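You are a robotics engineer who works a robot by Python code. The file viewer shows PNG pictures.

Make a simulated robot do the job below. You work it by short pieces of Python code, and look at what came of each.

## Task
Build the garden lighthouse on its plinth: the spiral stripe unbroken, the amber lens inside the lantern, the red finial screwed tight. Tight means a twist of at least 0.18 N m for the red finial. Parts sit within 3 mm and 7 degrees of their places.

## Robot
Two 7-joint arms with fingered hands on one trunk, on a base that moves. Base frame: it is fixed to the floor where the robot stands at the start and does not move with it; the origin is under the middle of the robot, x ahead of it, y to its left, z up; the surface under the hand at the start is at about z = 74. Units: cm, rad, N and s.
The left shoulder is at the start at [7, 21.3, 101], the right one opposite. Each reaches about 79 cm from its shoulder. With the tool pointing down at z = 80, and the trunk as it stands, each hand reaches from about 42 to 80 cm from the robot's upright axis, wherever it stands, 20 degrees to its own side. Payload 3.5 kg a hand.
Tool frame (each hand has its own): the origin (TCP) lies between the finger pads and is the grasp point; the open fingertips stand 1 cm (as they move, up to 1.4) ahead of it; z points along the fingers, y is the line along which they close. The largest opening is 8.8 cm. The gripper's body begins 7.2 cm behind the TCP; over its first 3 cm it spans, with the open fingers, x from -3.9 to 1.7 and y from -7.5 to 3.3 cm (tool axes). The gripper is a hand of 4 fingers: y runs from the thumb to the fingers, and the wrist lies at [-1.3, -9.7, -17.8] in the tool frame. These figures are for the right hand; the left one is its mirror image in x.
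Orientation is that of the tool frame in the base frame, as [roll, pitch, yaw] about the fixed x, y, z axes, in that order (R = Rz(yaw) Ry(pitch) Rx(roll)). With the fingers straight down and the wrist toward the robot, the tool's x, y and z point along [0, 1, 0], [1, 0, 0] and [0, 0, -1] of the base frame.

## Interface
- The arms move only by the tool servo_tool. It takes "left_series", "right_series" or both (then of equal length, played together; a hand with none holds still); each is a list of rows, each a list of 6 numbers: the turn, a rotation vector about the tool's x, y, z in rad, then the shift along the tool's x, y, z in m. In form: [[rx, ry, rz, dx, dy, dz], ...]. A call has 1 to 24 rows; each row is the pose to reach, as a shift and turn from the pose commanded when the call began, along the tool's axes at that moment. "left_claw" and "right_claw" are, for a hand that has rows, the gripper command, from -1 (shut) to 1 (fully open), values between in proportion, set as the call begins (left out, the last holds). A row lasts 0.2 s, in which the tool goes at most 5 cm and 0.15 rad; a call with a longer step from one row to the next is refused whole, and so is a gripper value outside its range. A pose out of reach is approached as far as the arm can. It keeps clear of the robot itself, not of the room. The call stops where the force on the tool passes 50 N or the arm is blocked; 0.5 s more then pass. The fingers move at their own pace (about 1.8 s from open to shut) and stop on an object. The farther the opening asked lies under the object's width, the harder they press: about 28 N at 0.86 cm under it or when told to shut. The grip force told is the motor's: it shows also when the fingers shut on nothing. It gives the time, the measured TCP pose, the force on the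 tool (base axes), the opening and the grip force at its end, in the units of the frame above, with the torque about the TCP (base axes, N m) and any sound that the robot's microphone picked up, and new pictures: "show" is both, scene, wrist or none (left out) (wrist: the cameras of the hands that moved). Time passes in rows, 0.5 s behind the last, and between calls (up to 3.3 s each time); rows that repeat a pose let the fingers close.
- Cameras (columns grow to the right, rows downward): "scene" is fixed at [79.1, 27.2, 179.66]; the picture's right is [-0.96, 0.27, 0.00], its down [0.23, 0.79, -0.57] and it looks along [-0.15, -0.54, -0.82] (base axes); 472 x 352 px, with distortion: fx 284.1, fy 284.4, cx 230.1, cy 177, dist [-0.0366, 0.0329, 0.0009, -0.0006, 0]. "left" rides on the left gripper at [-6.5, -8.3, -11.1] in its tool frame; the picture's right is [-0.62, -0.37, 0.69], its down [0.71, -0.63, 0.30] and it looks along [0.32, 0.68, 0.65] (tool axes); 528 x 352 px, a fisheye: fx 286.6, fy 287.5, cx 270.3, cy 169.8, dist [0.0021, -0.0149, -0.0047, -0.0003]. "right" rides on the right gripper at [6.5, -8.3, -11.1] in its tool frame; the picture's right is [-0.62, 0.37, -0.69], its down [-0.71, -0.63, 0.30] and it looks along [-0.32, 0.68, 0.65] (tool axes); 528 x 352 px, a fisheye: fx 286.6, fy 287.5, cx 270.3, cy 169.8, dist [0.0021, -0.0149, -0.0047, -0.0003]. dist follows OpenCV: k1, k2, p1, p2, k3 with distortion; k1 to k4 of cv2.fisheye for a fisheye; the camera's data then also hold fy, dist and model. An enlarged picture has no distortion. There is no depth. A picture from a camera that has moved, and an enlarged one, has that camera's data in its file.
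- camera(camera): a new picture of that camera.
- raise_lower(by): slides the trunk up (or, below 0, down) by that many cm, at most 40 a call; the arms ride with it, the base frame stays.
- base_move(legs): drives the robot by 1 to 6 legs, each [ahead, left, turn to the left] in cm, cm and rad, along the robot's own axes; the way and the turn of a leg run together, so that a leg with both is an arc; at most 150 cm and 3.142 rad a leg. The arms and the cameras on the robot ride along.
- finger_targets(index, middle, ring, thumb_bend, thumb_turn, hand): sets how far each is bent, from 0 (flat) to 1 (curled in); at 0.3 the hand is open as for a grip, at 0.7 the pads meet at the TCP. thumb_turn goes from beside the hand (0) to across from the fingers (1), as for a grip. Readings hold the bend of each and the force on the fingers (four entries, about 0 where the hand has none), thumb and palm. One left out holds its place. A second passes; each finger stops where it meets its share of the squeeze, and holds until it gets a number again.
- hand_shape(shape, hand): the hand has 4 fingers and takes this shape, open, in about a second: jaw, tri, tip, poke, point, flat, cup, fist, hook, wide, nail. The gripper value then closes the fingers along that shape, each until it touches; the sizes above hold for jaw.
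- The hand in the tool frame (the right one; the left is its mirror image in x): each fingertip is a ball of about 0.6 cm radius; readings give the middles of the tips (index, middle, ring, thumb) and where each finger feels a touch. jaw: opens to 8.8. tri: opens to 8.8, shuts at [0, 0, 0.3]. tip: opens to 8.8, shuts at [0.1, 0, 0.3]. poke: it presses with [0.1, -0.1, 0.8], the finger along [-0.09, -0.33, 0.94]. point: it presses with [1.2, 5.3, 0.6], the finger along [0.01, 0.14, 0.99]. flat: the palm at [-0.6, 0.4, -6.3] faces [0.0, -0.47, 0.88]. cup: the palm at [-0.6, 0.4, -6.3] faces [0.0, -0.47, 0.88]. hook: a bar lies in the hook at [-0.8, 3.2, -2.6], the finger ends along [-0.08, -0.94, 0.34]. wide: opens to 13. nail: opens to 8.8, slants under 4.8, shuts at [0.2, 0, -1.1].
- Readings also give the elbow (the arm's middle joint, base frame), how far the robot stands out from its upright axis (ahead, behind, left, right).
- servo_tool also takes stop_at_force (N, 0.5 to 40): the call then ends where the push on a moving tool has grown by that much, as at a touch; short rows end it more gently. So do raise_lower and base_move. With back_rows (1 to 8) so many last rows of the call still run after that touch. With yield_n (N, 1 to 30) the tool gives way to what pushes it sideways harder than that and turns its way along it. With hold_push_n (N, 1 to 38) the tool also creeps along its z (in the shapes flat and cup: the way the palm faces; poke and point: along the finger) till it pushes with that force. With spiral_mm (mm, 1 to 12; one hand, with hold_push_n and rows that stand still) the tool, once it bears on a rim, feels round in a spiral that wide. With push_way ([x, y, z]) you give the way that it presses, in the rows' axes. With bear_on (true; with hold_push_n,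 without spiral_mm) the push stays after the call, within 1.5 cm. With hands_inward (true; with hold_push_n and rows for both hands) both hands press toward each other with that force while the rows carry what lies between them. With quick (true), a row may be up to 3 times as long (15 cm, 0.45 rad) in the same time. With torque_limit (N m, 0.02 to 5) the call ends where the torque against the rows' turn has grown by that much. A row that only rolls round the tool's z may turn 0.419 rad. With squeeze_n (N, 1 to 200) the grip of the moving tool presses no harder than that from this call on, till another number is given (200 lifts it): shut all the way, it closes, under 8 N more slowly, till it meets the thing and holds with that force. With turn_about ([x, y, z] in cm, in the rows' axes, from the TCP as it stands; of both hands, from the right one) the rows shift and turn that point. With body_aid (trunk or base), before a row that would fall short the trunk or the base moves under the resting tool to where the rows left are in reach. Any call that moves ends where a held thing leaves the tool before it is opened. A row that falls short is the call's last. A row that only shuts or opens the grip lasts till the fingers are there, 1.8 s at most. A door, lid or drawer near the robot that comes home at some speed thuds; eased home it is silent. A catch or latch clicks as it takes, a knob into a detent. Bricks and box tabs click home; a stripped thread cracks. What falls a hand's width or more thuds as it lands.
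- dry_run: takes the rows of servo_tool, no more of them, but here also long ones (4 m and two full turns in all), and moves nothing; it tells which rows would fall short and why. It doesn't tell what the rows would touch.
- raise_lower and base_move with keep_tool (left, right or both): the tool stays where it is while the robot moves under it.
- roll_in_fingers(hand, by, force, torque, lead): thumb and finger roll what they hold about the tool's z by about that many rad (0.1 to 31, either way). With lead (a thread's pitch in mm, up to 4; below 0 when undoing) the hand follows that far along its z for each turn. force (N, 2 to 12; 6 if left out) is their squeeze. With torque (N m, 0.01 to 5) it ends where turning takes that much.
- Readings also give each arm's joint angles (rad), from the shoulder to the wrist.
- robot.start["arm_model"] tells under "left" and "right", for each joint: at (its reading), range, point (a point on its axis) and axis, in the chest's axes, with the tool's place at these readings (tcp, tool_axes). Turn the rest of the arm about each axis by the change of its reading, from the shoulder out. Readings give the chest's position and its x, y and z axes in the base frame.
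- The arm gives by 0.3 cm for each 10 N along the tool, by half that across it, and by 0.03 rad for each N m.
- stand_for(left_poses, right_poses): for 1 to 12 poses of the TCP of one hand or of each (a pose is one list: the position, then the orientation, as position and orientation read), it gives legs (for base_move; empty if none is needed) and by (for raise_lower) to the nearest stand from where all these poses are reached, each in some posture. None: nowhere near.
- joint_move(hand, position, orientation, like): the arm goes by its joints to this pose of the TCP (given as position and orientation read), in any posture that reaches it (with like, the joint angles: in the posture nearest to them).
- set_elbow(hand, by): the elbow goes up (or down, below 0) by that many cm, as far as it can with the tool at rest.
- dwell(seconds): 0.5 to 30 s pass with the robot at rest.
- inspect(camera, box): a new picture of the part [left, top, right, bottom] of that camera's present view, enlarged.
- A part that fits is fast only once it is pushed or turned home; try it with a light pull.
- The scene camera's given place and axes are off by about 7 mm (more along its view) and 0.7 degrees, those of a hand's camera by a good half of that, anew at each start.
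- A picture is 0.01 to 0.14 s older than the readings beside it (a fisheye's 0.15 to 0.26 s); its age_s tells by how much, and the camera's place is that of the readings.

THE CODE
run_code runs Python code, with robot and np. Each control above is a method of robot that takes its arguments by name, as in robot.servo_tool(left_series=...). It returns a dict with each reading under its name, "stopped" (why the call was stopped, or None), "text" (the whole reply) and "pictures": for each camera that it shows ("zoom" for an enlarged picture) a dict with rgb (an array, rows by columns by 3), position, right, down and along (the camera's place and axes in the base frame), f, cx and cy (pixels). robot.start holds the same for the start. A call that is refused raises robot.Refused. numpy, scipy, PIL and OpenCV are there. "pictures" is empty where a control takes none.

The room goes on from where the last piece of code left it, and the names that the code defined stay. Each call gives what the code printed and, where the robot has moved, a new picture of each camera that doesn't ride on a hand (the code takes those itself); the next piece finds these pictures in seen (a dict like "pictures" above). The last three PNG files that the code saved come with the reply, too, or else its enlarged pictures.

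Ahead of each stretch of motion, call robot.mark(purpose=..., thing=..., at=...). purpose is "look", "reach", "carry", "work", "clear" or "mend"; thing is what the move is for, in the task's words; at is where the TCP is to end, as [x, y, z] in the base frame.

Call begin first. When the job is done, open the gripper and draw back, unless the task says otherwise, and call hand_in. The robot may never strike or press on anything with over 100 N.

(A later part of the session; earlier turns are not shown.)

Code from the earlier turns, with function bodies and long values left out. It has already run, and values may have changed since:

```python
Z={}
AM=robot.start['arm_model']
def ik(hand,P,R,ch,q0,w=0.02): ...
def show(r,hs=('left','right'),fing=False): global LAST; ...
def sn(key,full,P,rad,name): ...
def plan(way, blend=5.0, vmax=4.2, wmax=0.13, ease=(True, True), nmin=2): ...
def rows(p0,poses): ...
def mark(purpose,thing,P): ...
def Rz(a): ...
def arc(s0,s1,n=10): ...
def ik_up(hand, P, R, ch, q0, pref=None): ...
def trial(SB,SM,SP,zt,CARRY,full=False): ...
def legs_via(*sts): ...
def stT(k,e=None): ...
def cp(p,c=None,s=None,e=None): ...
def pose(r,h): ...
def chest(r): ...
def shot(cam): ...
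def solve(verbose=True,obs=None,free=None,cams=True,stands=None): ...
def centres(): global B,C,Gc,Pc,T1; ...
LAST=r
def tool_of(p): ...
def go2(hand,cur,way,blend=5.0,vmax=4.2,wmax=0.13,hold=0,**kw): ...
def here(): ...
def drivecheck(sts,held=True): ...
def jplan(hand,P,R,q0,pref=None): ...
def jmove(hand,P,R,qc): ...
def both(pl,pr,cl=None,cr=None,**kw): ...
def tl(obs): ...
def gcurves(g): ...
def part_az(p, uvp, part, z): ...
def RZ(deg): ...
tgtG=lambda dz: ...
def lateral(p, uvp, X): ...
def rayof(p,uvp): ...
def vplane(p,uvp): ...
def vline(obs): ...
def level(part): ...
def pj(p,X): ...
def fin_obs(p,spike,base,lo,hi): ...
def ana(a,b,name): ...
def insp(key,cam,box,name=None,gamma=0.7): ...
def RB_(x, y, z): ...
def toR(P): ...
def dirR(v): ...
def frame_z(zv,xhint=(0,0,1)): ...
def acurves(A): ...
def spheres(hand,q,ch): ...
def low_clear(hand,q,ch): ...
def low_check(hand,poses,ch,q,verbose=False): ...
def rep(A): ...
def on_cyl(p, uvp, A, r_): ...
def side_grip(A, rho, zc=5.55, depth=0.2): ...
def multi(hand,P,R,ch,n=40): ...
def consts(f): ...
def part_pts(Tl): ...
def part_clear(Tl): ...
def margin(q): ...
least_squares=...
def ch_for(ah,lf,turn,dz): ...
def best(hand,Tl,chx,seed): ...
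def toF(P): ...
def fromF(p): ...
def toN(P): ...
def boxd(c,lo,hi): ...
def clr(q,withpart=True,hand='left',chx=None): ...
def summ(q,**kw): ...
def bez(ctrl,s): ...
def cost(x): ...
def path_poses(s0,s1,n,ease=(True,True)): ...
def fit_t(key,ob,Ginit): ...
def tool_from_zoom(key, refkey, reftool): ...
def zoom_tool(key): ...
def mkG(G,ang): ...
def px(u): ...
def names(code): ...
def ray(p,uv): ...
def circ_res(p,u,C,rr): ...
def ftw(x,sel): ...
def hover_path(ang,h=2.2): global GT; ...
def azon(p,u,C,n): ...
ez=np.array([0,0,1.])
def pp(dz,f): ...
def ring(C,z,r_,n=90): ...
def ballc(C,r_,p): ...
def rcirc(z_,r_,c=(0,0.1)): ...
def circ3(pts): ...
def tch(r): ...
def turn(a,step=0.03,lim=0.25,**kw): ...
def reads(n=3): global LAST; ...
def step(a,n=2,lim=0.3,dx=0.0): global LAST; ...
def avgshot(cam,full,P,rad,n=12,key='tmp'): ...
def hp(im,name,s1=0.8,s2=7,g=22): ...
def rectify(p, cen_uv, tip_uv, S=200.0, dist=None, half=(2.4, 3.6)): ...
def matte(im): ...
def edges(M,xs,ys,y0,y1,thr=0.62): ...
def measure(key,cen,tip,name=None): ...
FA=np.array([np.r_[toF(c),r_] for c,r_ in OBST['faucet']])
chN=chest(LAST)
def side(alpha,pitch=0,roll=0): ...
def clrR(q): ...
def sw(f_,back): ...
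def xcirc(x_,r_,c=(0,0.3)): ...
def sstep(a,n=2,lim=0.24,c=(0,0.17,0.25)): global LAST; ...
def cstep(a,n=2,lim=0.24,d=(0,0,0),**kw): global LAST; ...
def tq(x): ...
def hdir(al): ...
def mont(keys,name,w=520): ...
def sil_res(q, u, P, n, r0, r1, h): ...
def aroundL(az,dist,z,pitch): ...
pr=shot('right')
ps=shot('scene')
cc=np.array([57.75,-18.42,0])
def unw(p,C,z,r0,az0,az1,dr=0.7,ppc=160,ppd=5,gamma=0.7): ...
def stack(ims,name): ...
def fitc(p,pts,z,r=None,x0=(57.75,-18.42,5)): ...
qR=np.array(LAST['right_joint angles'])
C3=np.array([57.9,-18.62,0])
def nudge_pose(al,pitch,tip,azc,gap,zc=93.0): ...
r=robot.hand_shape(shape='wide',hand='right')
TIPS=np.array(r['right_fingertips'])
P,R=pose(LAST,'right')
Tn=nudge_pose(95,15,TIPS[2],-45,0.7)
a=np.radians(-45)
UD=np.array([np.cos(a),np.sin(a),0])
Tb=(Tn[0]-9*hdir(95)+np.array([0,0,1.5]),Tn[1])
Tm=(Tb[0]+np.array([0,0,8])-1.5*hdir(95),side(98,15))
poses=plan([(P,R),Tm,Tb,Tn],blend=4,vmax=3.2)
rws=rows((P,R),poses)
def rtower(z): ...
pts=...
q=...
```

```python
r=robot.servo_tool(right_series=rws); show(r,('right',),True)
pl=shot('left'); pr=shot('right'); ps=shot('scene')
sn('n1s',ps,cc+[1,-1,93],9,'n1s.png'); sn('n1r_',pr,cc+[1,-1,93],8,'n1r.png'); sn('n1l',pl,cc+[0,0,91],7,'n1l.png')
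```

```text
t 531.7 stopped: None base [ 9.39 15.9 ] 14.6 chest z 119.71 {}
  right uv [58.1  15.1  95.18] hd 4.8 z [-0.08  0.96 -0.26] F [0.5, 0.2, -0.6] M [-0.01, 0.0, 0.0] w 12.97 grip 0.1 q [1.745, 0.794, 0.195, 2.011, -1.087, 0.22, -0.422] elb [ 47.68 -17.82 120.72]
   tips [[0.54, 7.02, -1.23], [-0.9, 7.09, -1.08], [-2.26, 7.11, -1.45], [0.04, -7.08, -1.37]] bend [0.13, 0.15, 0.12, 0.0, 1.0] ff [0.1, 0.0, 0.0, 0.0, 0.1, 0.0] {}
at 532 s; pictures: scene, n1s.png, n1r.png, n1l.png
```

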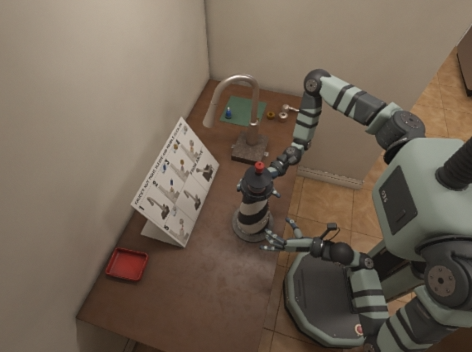

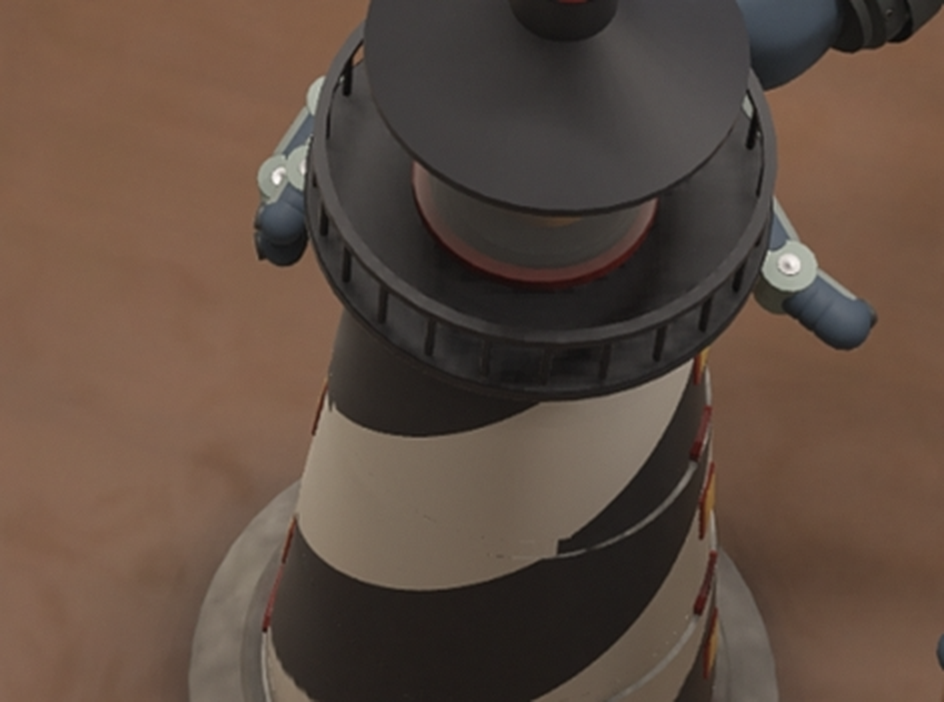

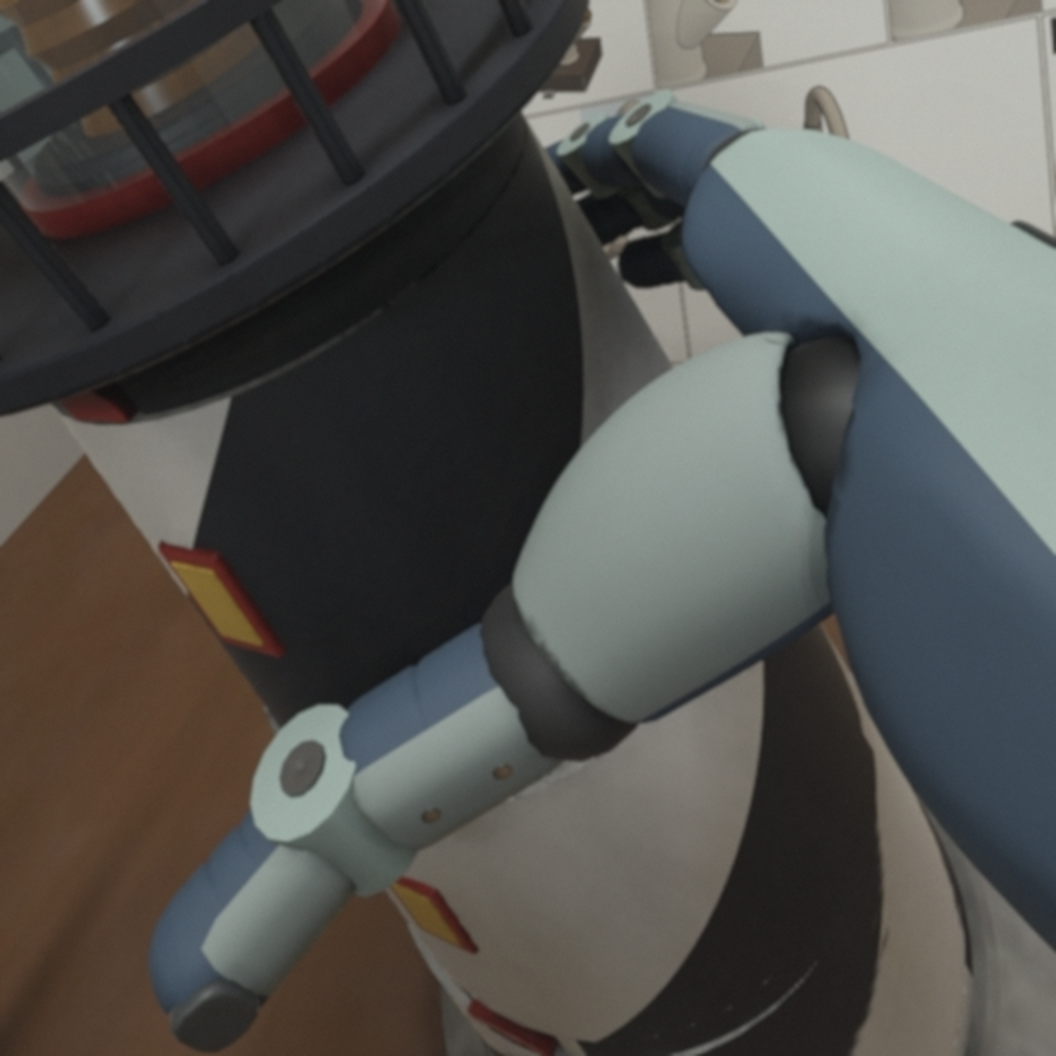

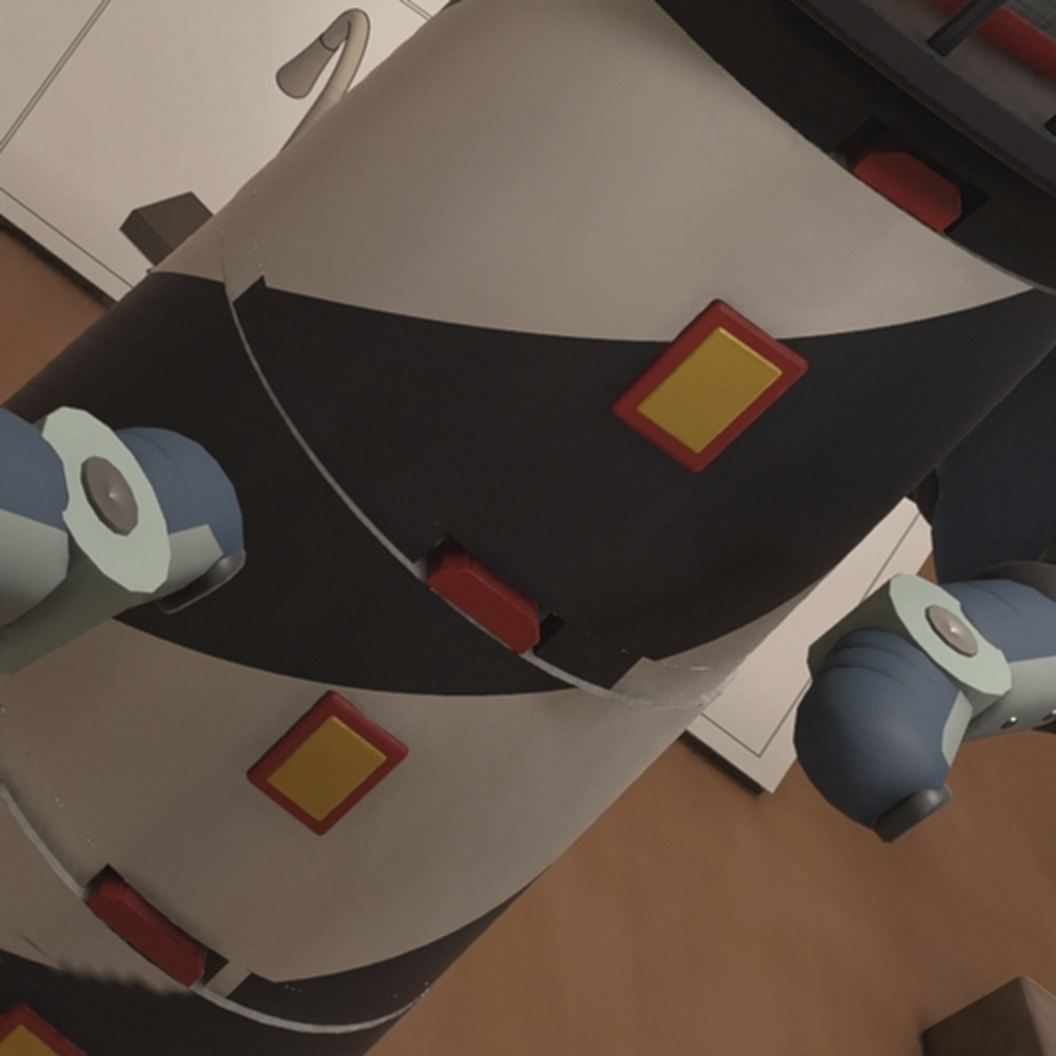

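```python
P,R=pose(LAST,'right'); tR=tool_of(pr); TIPS=np.array(LAST['right_fingertips'])
q=cp(Z['n1r_'])
# t3's flanks as seen now
fl=[(55,410),(100,478),(150,548),(230,662),(265,712),(535,135),(580,210),(630,292),(665,352)]
s=least_squares(lambda x: sil_res(q,fl,np.array([x[0],x[1],92.0]),ez,x[2],x[2]-0.8,7.45),[57.9,-18.6,4.75]); print(s.x,s.fun.round(2))
for nm,(Pp,Rp) in (('reading',(P,R)),('camera',tR)):
    Xw=Pp+TIPS@Rp.T; d=Xw[:,:2]-s.x[:2]; rr=s.x[2]-(Xw[:,2]-92)*0.108
    print(nm,Xw.round(2).tolist(),'gap',(np.linalg.norm(d,axis=1)-rr-0.6).round(2),'az',np.degrees(np.arctan2(d[:,1],d[:,0])).round(0))
```

```text
[ 57.2  -18.76   4.6 ] [-0.02  0.01  0.    0.    0.   -0.02 -0.01  0.01  0.01]
reading [[62.81, -22.74, 96.03], [62.77, -22.97, 94.6], [62.47, -23.6, 93.38], [50.22, -16.4, 95.55]] gap [2.12 2.07 2.1  2.55] az [-35. -37. -43. 161.]
camera [[63.02, -22.67, 96.07], [62.98, -22.91, 94.64], [62.67, -23.55, 93.42], [50.42, -16.33, 95.57]] gap [2.25 2.2  2.23 2.38] az [-34. -36. -41. 160.]
at 532 s; pictures: none, as the robot has not moved
```

```python
P,R=pose(LAST,'right'); ct=[float(x) for x in TIPS[2]]
PD=-UD.copy()
def nstep(d,n=1,roll=0.0):
    global LAST
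    P,R=pose(LAST,'right'); dl=R.T@np.asarray(d,float)/100
    rws=[[0,0,roll*(i+1)/n,*map(float,dl*(i+1)/n)] for i in range(n)]
    r=robot.servo_tool(right_series=rws,turn_about=ct); LAST=r
    print('t',r['clock'],r['stopped'],r['right_position'],'F',r['right_contact_force'],'ff',r['right_finger forces'],r.get('right_touch'))
    return r
mark('work','top tower ring',P+1.9*PD)
r=nstep(1.2*PD+np.array([0,0,-0.3])-0.2*hdir(95),4,0.14)
for i in range(5):
    if max(r['right_finger forces'])>0.3: break
    r=nstep(0.17*PD)
pl=shot('left'); pr=shot('right'); ps=shot('scene')
sn('n2s',ps,cc+[1,-1,93],9,'n2s.png'); sn('n2r_',pr,cc+[1,-1,93],8,'n2r.png'); sn('n2l',pl,cc+[0,0,91],7,'n2l.png')
```

```text
t 532.8 None [56.83, -17.81, 95.85] F [0.6, 0.1, 0.5] ff [0.1, 0.0, 0.0, 0.0, 0.1, 0.1] None
t 533.3 None [56.71, -17.64, 95.89] F [-0.4, -0.1, 0.6] ff [0.0, 0.0, 0.0, 0.0, 0.0, 0.0] None
t 534.0 None [56.54, -17.44, 95.97] F [-0.6, -1.1, 0.0] ff [0.0, 0.0, 0.1, 0.0, 0.0, 0.0] None
t 534.4 None [56.51, -17.44, 95.99] F [1.2, 0.0, 0.3] ff [0.0, 0.0, 0.1, 0.1, 0.1, 0.1] None
t 535.1 None [56.32, -17.3, 95.78] F [0.2, -1.1, 1.1] ff [0.3, 0.5, 0.4, 0.1, 0.0, 0.0] [None, [-0.99, 6.62, -1.1], [-2.36, 6.84, -1.31], None]
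at 535 s; pictures: scene, n2s.png, n2r.png, n2l.png
```

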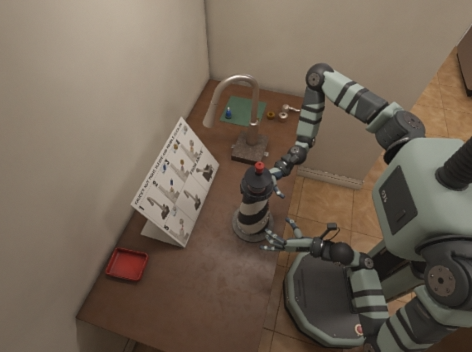

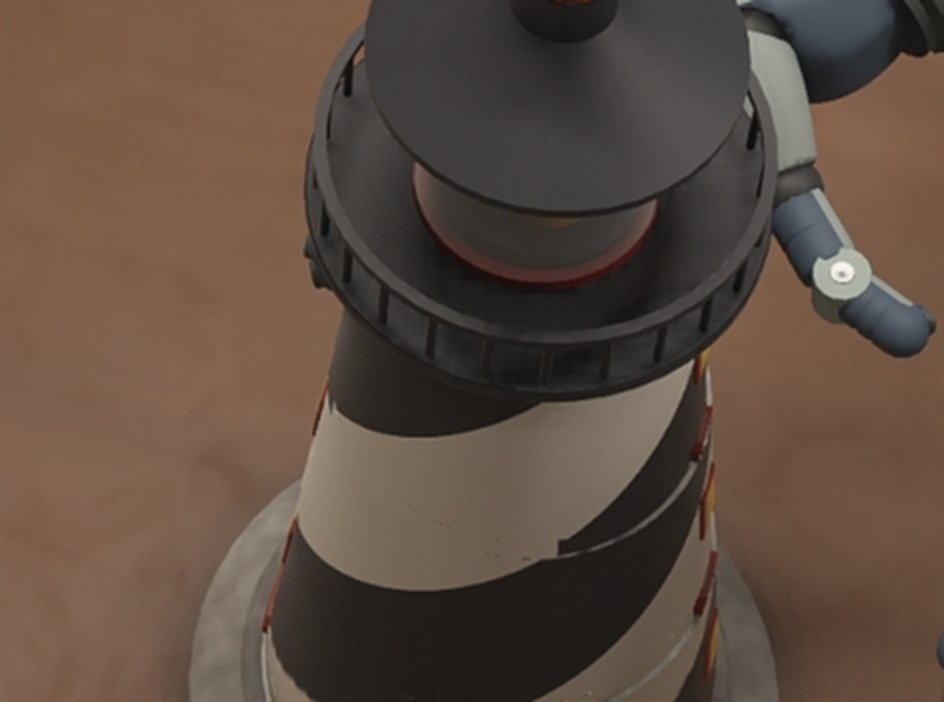

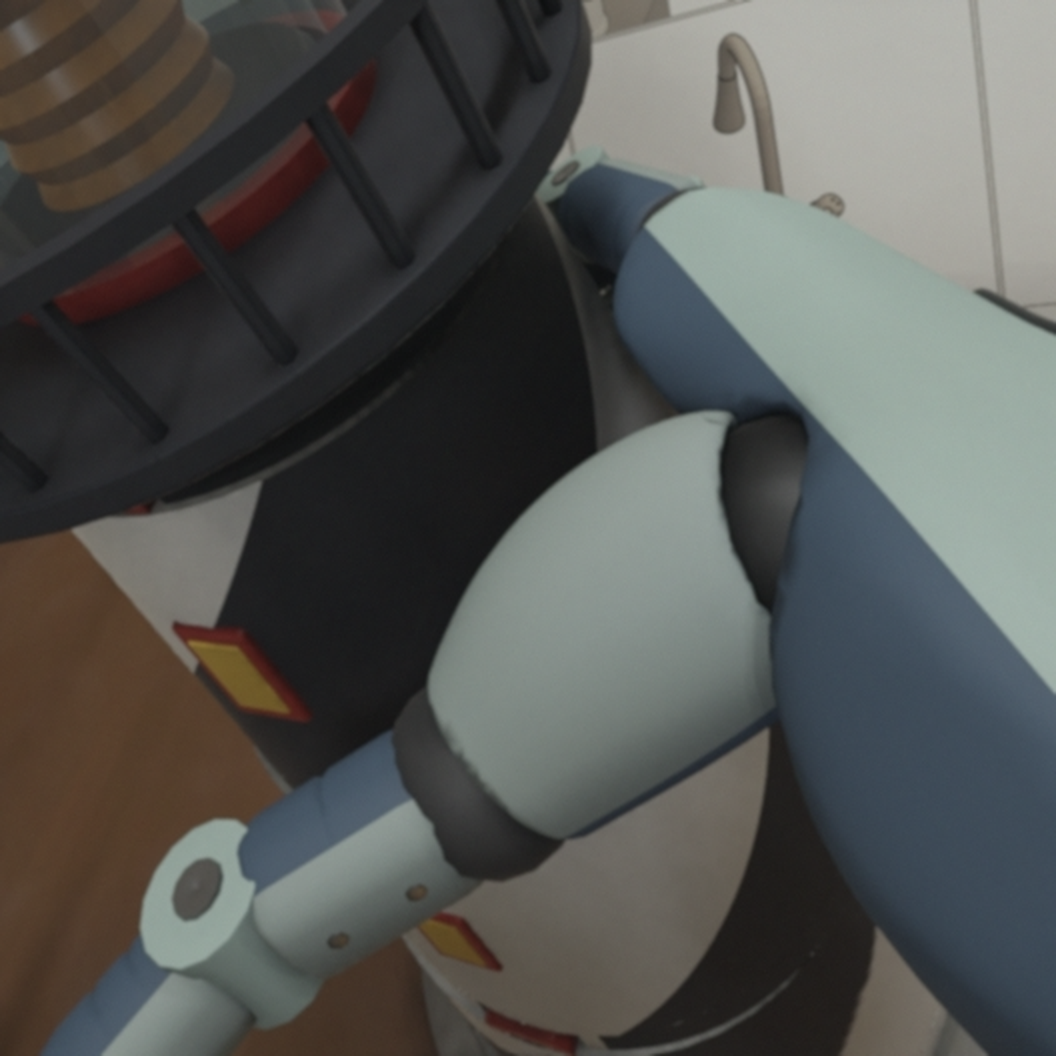

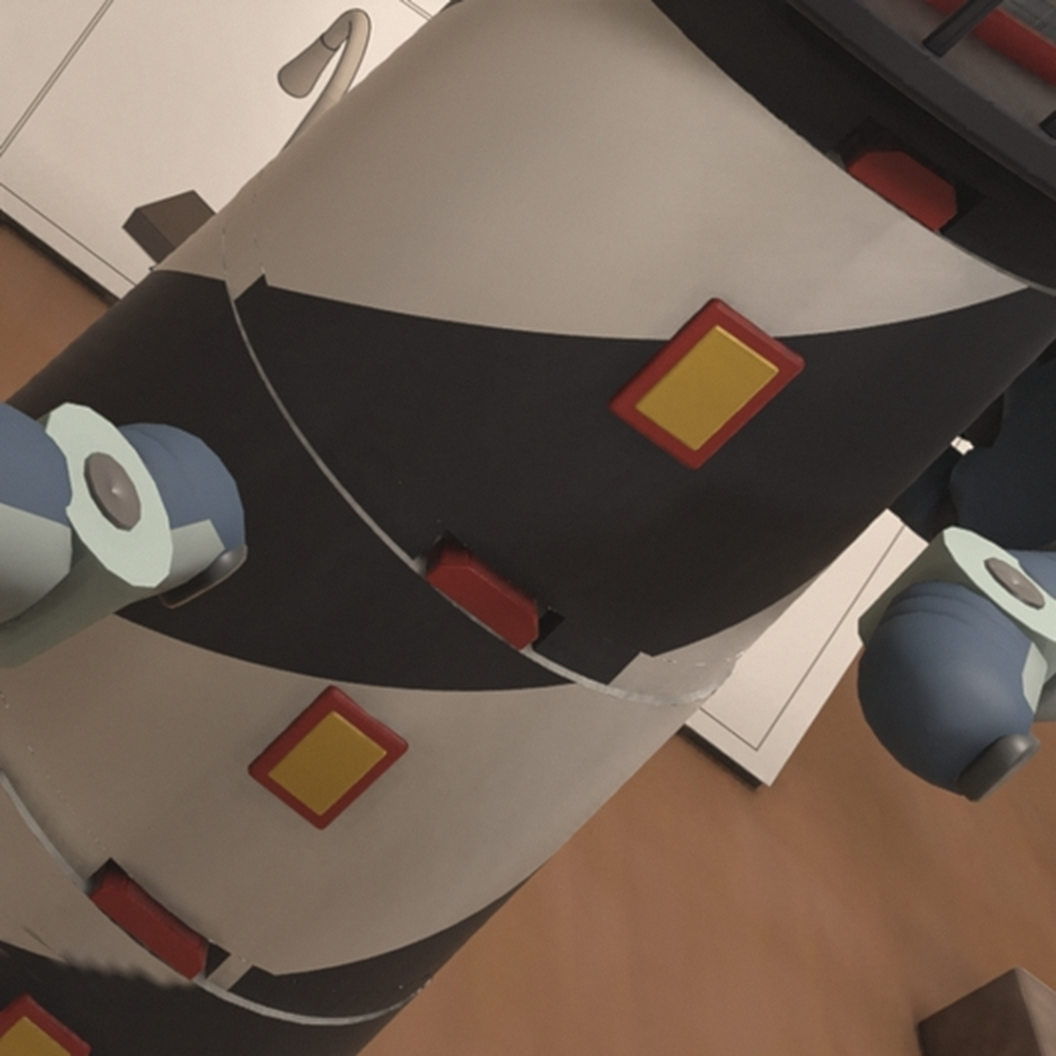

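```python
r=nstep(0.25*PD,2)
pl=shot('left'); pr=shot('right'); ps=shot('scene')
sn('n3s',ps,cc+[1,-1,93],9,'n3s.png'); sn('n3r_',pr,cc+[1,-1,93],8,'n3r.png'); sn('n3l',pl,cc+[0,0,91],7,'n3l.png')
```

```text
t 535.8 None [56.19, -17.12, 95.89] F [0.4, -0.8, 0.3] ff [0.0, 0.2, 0.8, 0.0, 0.1, 0.0] [None, None, [-2.36, 6.81, -1.25], None]
at 536 s; pictures: scene, n3s.png, n3r.png, n3l.png
```

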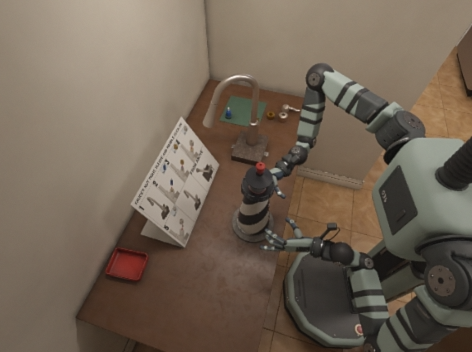

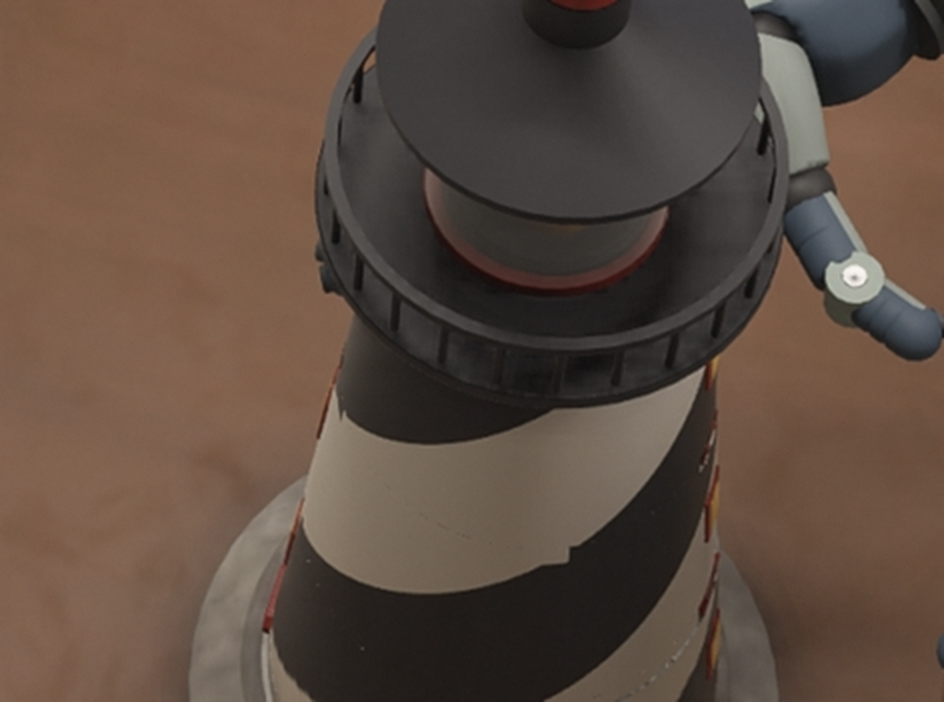

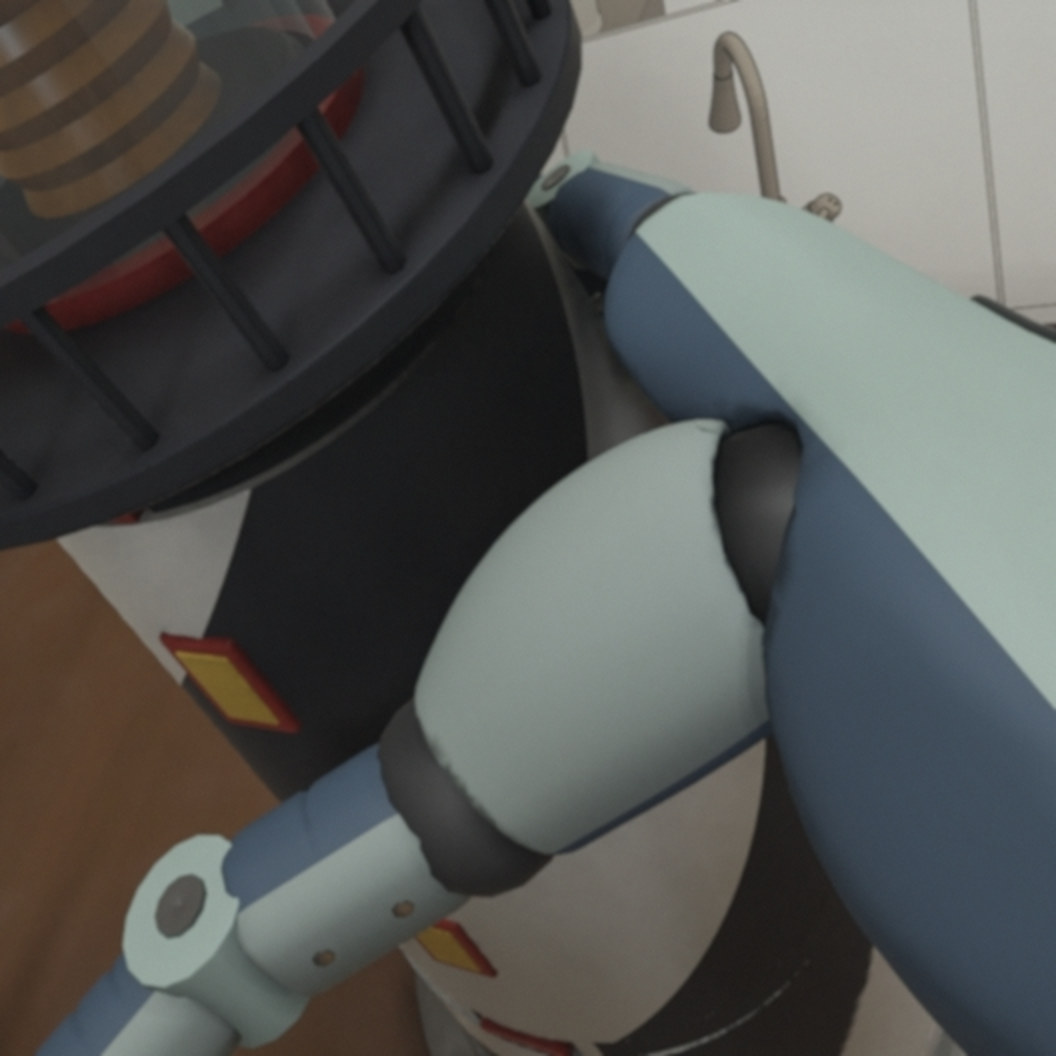

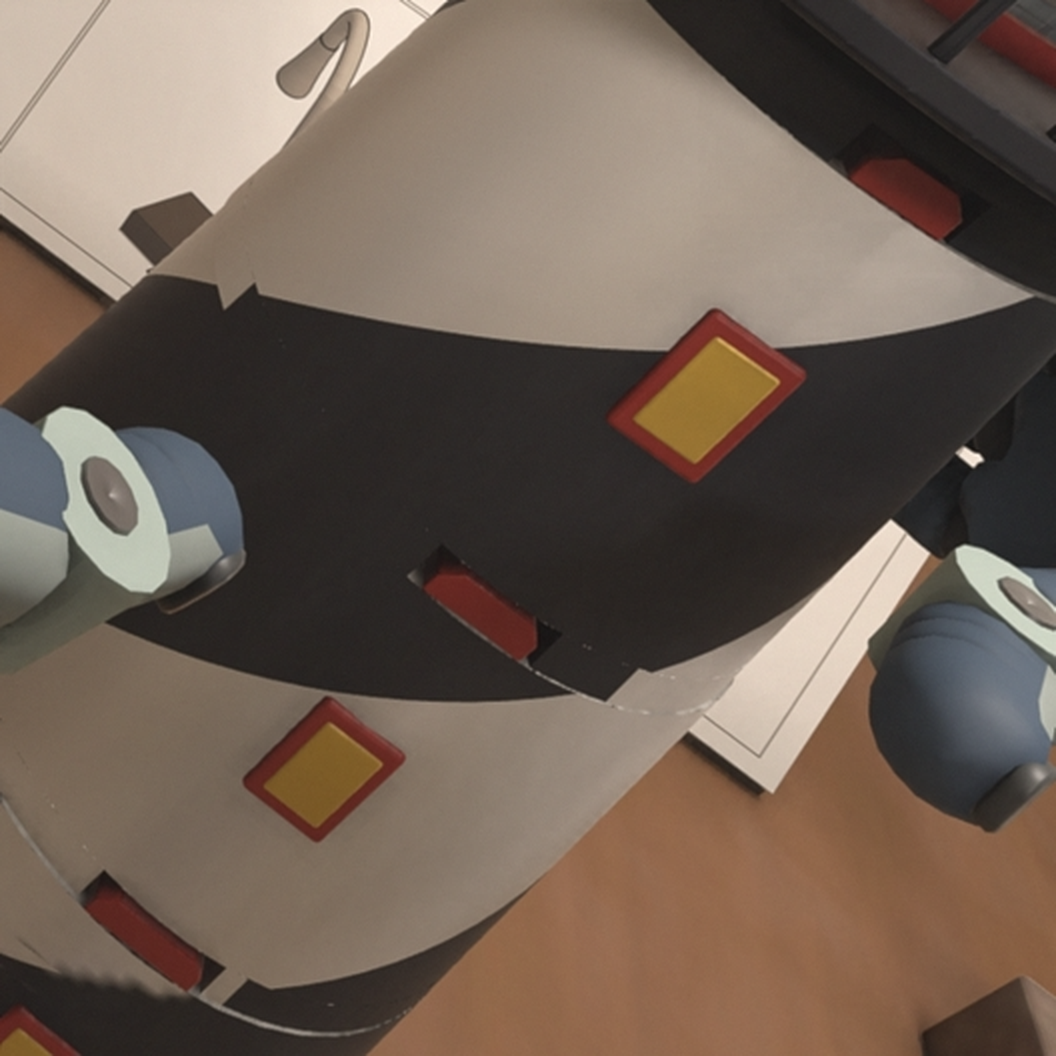

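```python
P,R=pose(LAST,'right')
Wa=(P-1.7*PD-1.0*hdir(95),R); Wb=(Wa[0]-8*hdir(95),side(95,15)); Wc=(Wa[0]-13.5*hdir(93)+np.array([0,0,2.0]),side(93,15))
pre=[(P-0.25*PD,R),(P-0.8*PD-0.1*hdir(95),R)]
poses=pre+plan([pre[-1],Wa,Wb,Wc],blend=[0.8,3],vmax=2.8,ease=(False,True)); rws=rows((P,R),poses); print(len(rws))
print(robot.dry_run(right_series=rws)['text'][:200])
pts=np.r_[TIPS,[[0.5,6.8,-2.7],[-2.3,6.8,-2.7],[0.5,6,-4.5],[-2.3,6,-4.5],[0,0,-7],[0,-5.8,-3],[0,-4,-7]]]
q=np.array(LAST['right_joint angles']); Cn=np.array([57.7,-18.4,0]); ok=True
for Pp,Rp in poses:
    Xw=Pp+pts@Rp.T; g=np.linalg.norm(Xw[:,:2]-Cn[:2],axis=1)-rtower(Xw[:,2])-0.6
    q,e=ik('right',Pp,Rp,chN,q); print(Pp.round(1),round(g.min(),2),g.argmin(),clrR(q)['faucet'])
```

```text
9
every row is in reach
right fingertips at the last pose, as now bent (base frame): [[55.8, -35.3, 98.6], [55.7, -35.6, 97.3], [55.4, -36.1, 96.0], [43.4, -28.5, 98.2]]
[ 56.3 -17.2  95.9] -0.02 2 (18.4, 'fore')
[ 56.6 -17.7  95.9] 0.56 2 (18.3, 'fore')
[ 56.2 -20.2  95.9] 2.42 1 (17.9, 'fore')
[ 55.  -22.6  95.9] 4.08 1 (17.8, 'fore')
[ 53.7 -24.9  96. ] 6.05 0 (16.8, 'fore')
[ 52.4 -27.2  96.4] 8.25 0 (15.3, 'fore')
[ 51.3 -29.   97.1] 10.24 0 (14.5, 'wrist')
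[ 50.5 -30.2  97.6] 11.61 0 (13.9, 'wrist')
[ 50.1 -30.8  97.9] 12.3 0 (13.6, 'wrist')
at 536 s; pictures: scene
```

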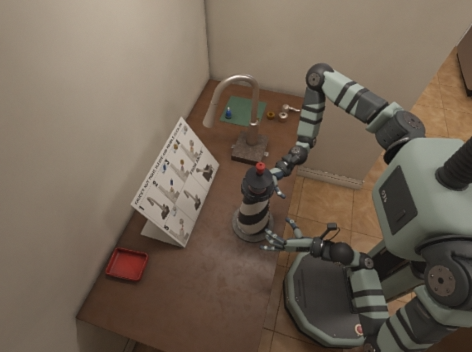

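```python
mark('clear','top tower ring',poses[-1][0])
r=robot.servo_tool(right_series=rws); show(r,('left','right'),True)
pl=shot('left'); pr=shot('right'); ps=shot('scene')
sn('z_s',ps,cc+[0,0,92],20,'z_s.png'); sn('z_r',pr,cc+[0,0,94],19,'z_r.png'); sn('z_l',pl,cc+[0,0,96],15,'z_l.png')
```

```text
t 538.1 stopped: None base [ 9.39 15.9 ] 14.6 chest z 119.71 {}
  left uv [48.93 24.55 96.03] hd 47.9 z [ 0.73 -0.66 -0.18] F [0.5, -0.2, -0.1] M [0.01, 0.0, -0.01] w 6.64 grip 0.1 q [0.257, 0.469, 1.686, 2.25, -1.199, 0.517, -1.778] elb [15.38 50.31 92.97]
   tips [[-0.52, 4.38, 0.32], [0.98, 4.35, 0.37], [2.7, 8.25, -1.98], [-0.01, -3.73, 0.36]] bend [0.35, 0.36, 0.0, 0.38, 0.98] ff [0.0, 0.1, 0.1, 0.0, 0.0, 0.0] {}
  right uv [58.88  1.02 97.73] hd 2.7 z [-0.05  0.96 -0.26] F [0.4, 0.2, 0.1] M [-0.02, -0.01, -0.02] w 12.97 grip 0.0 q [2.152, 1.08, -0.258, 1.951, -1.082, -0.155, -0.305] elb [ 40.47 -25.24 124.57]
   tips [[0.54, 7.02, -1.23], [-0.97, 7.15, -1.09], [-2.27, 7.08, -1.47], [0.04, -7.08, -1.37]] bend [0.13, 0.15, 0.12, 0.0, 1.0] ff [0.0, 0.0, 0.0, 0.0, 0.0, 0.0] {}
at 538 s; pictures: scene, z_s.png, z_r.png, z_l.png
```

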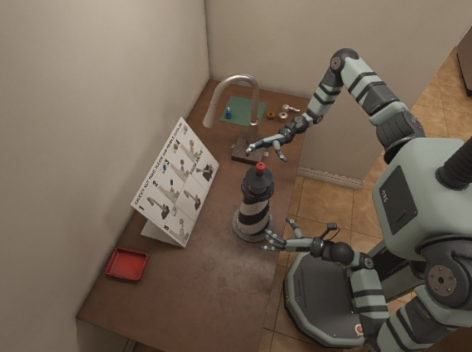

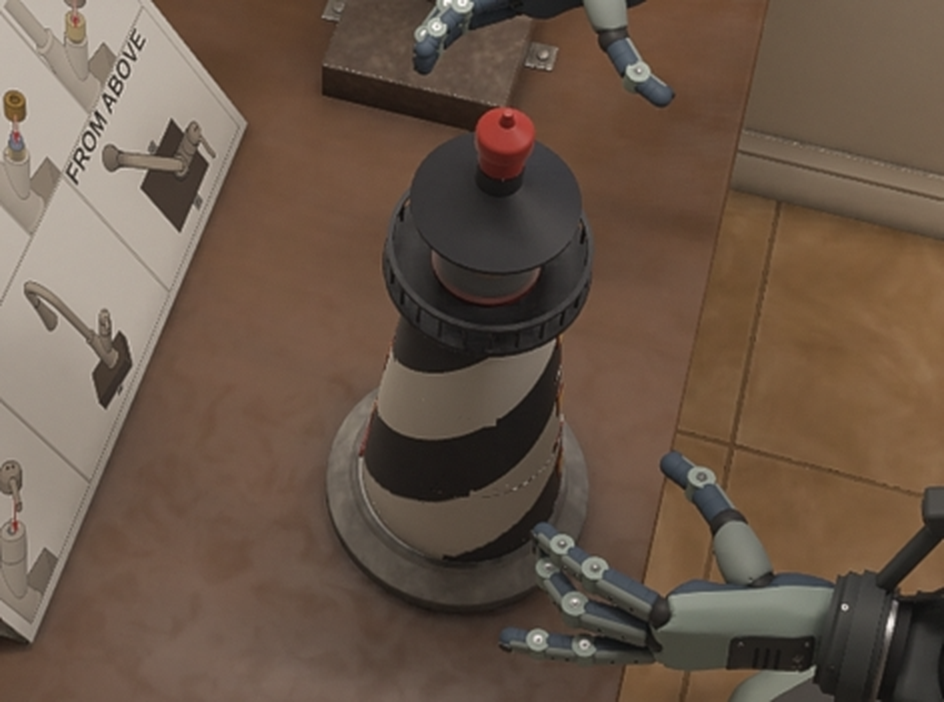

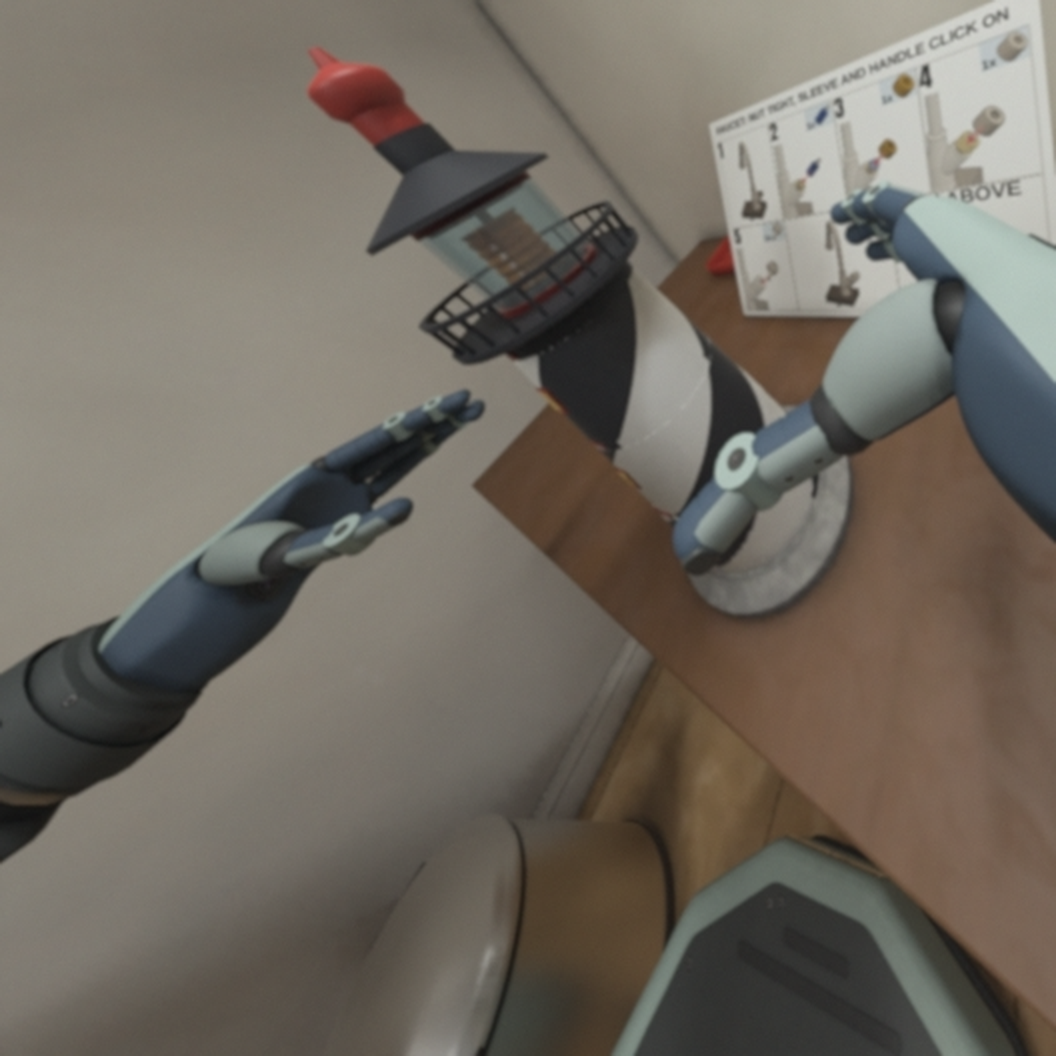

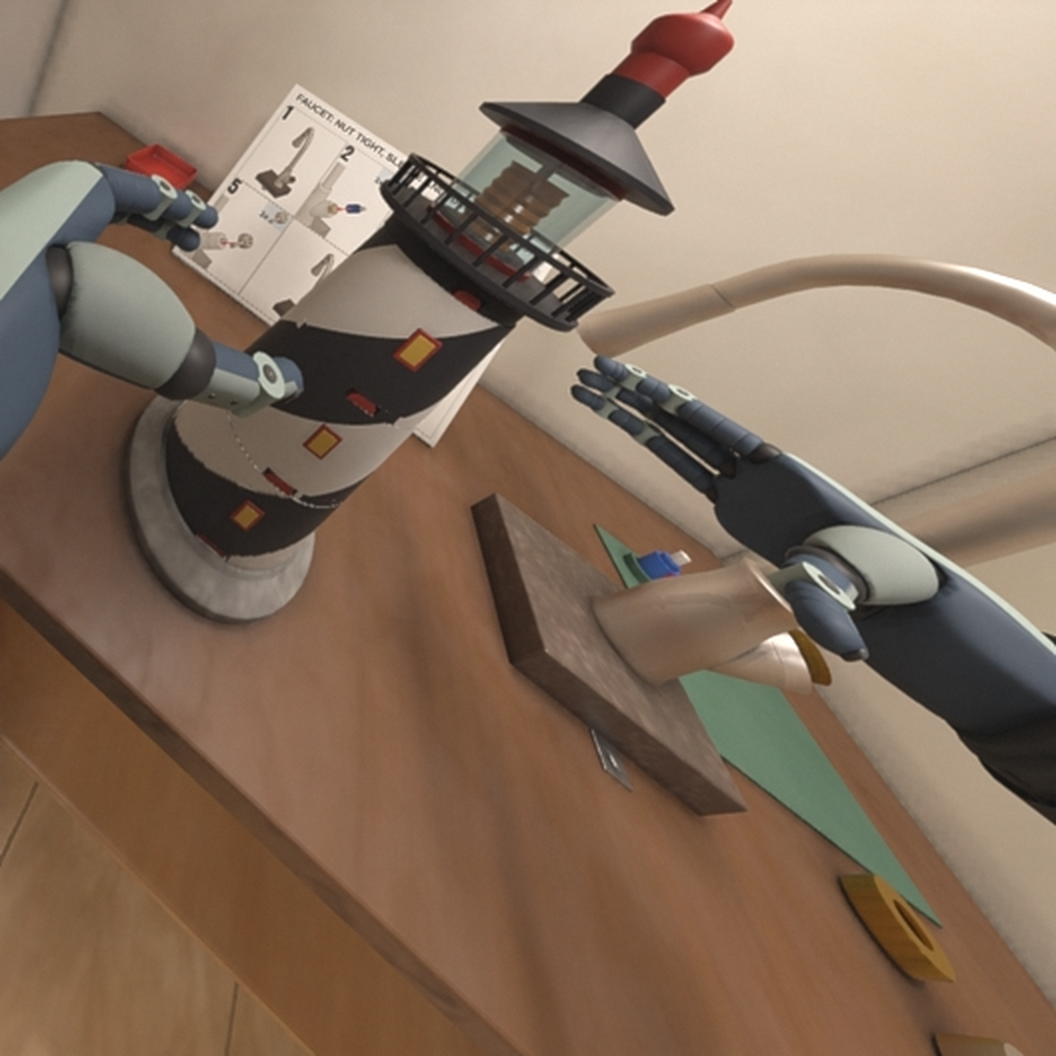

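```python
sn('z1',ps,cc+[0,2,84],10.5,None); sn('z2',pl,cc+[0,0,105],8.5,'z2.png'); sn('z3',pr,cc+[0,0,105.5],9.5,'z3.png'); sn('z4',pr,cc+[0,0,92],7,None)
sn('z5',pl,cc+[0,0,99.5],6,None); sn('z6',pl,cc+[0,0,88],8,None)
stack([unw(Z['z1'],cc,77.1,6.45,-60,300,ppd=4,ppc=130),unw(Z['z1'],cc,84.66,5.6,-60,300,ppd=4,ppc=130),unw(Z['z6'],cc,84.25,5.55,-60,300,ppd=4,ppc=130),unw(Z['z1'],cc,92.07,4.8,-60,300,ppd=4,ppc=130),unw(Z['z4'],cc,92.0,4.8,-60,300,ppd=4,ppc=130),unw(Z['z6'],cc,91.7,4.75,-60,300,ppd=4,ppc=130)],'u1.png')
```

```text
at 538 s; pictures: z2.png, z3.png, u1.png
```

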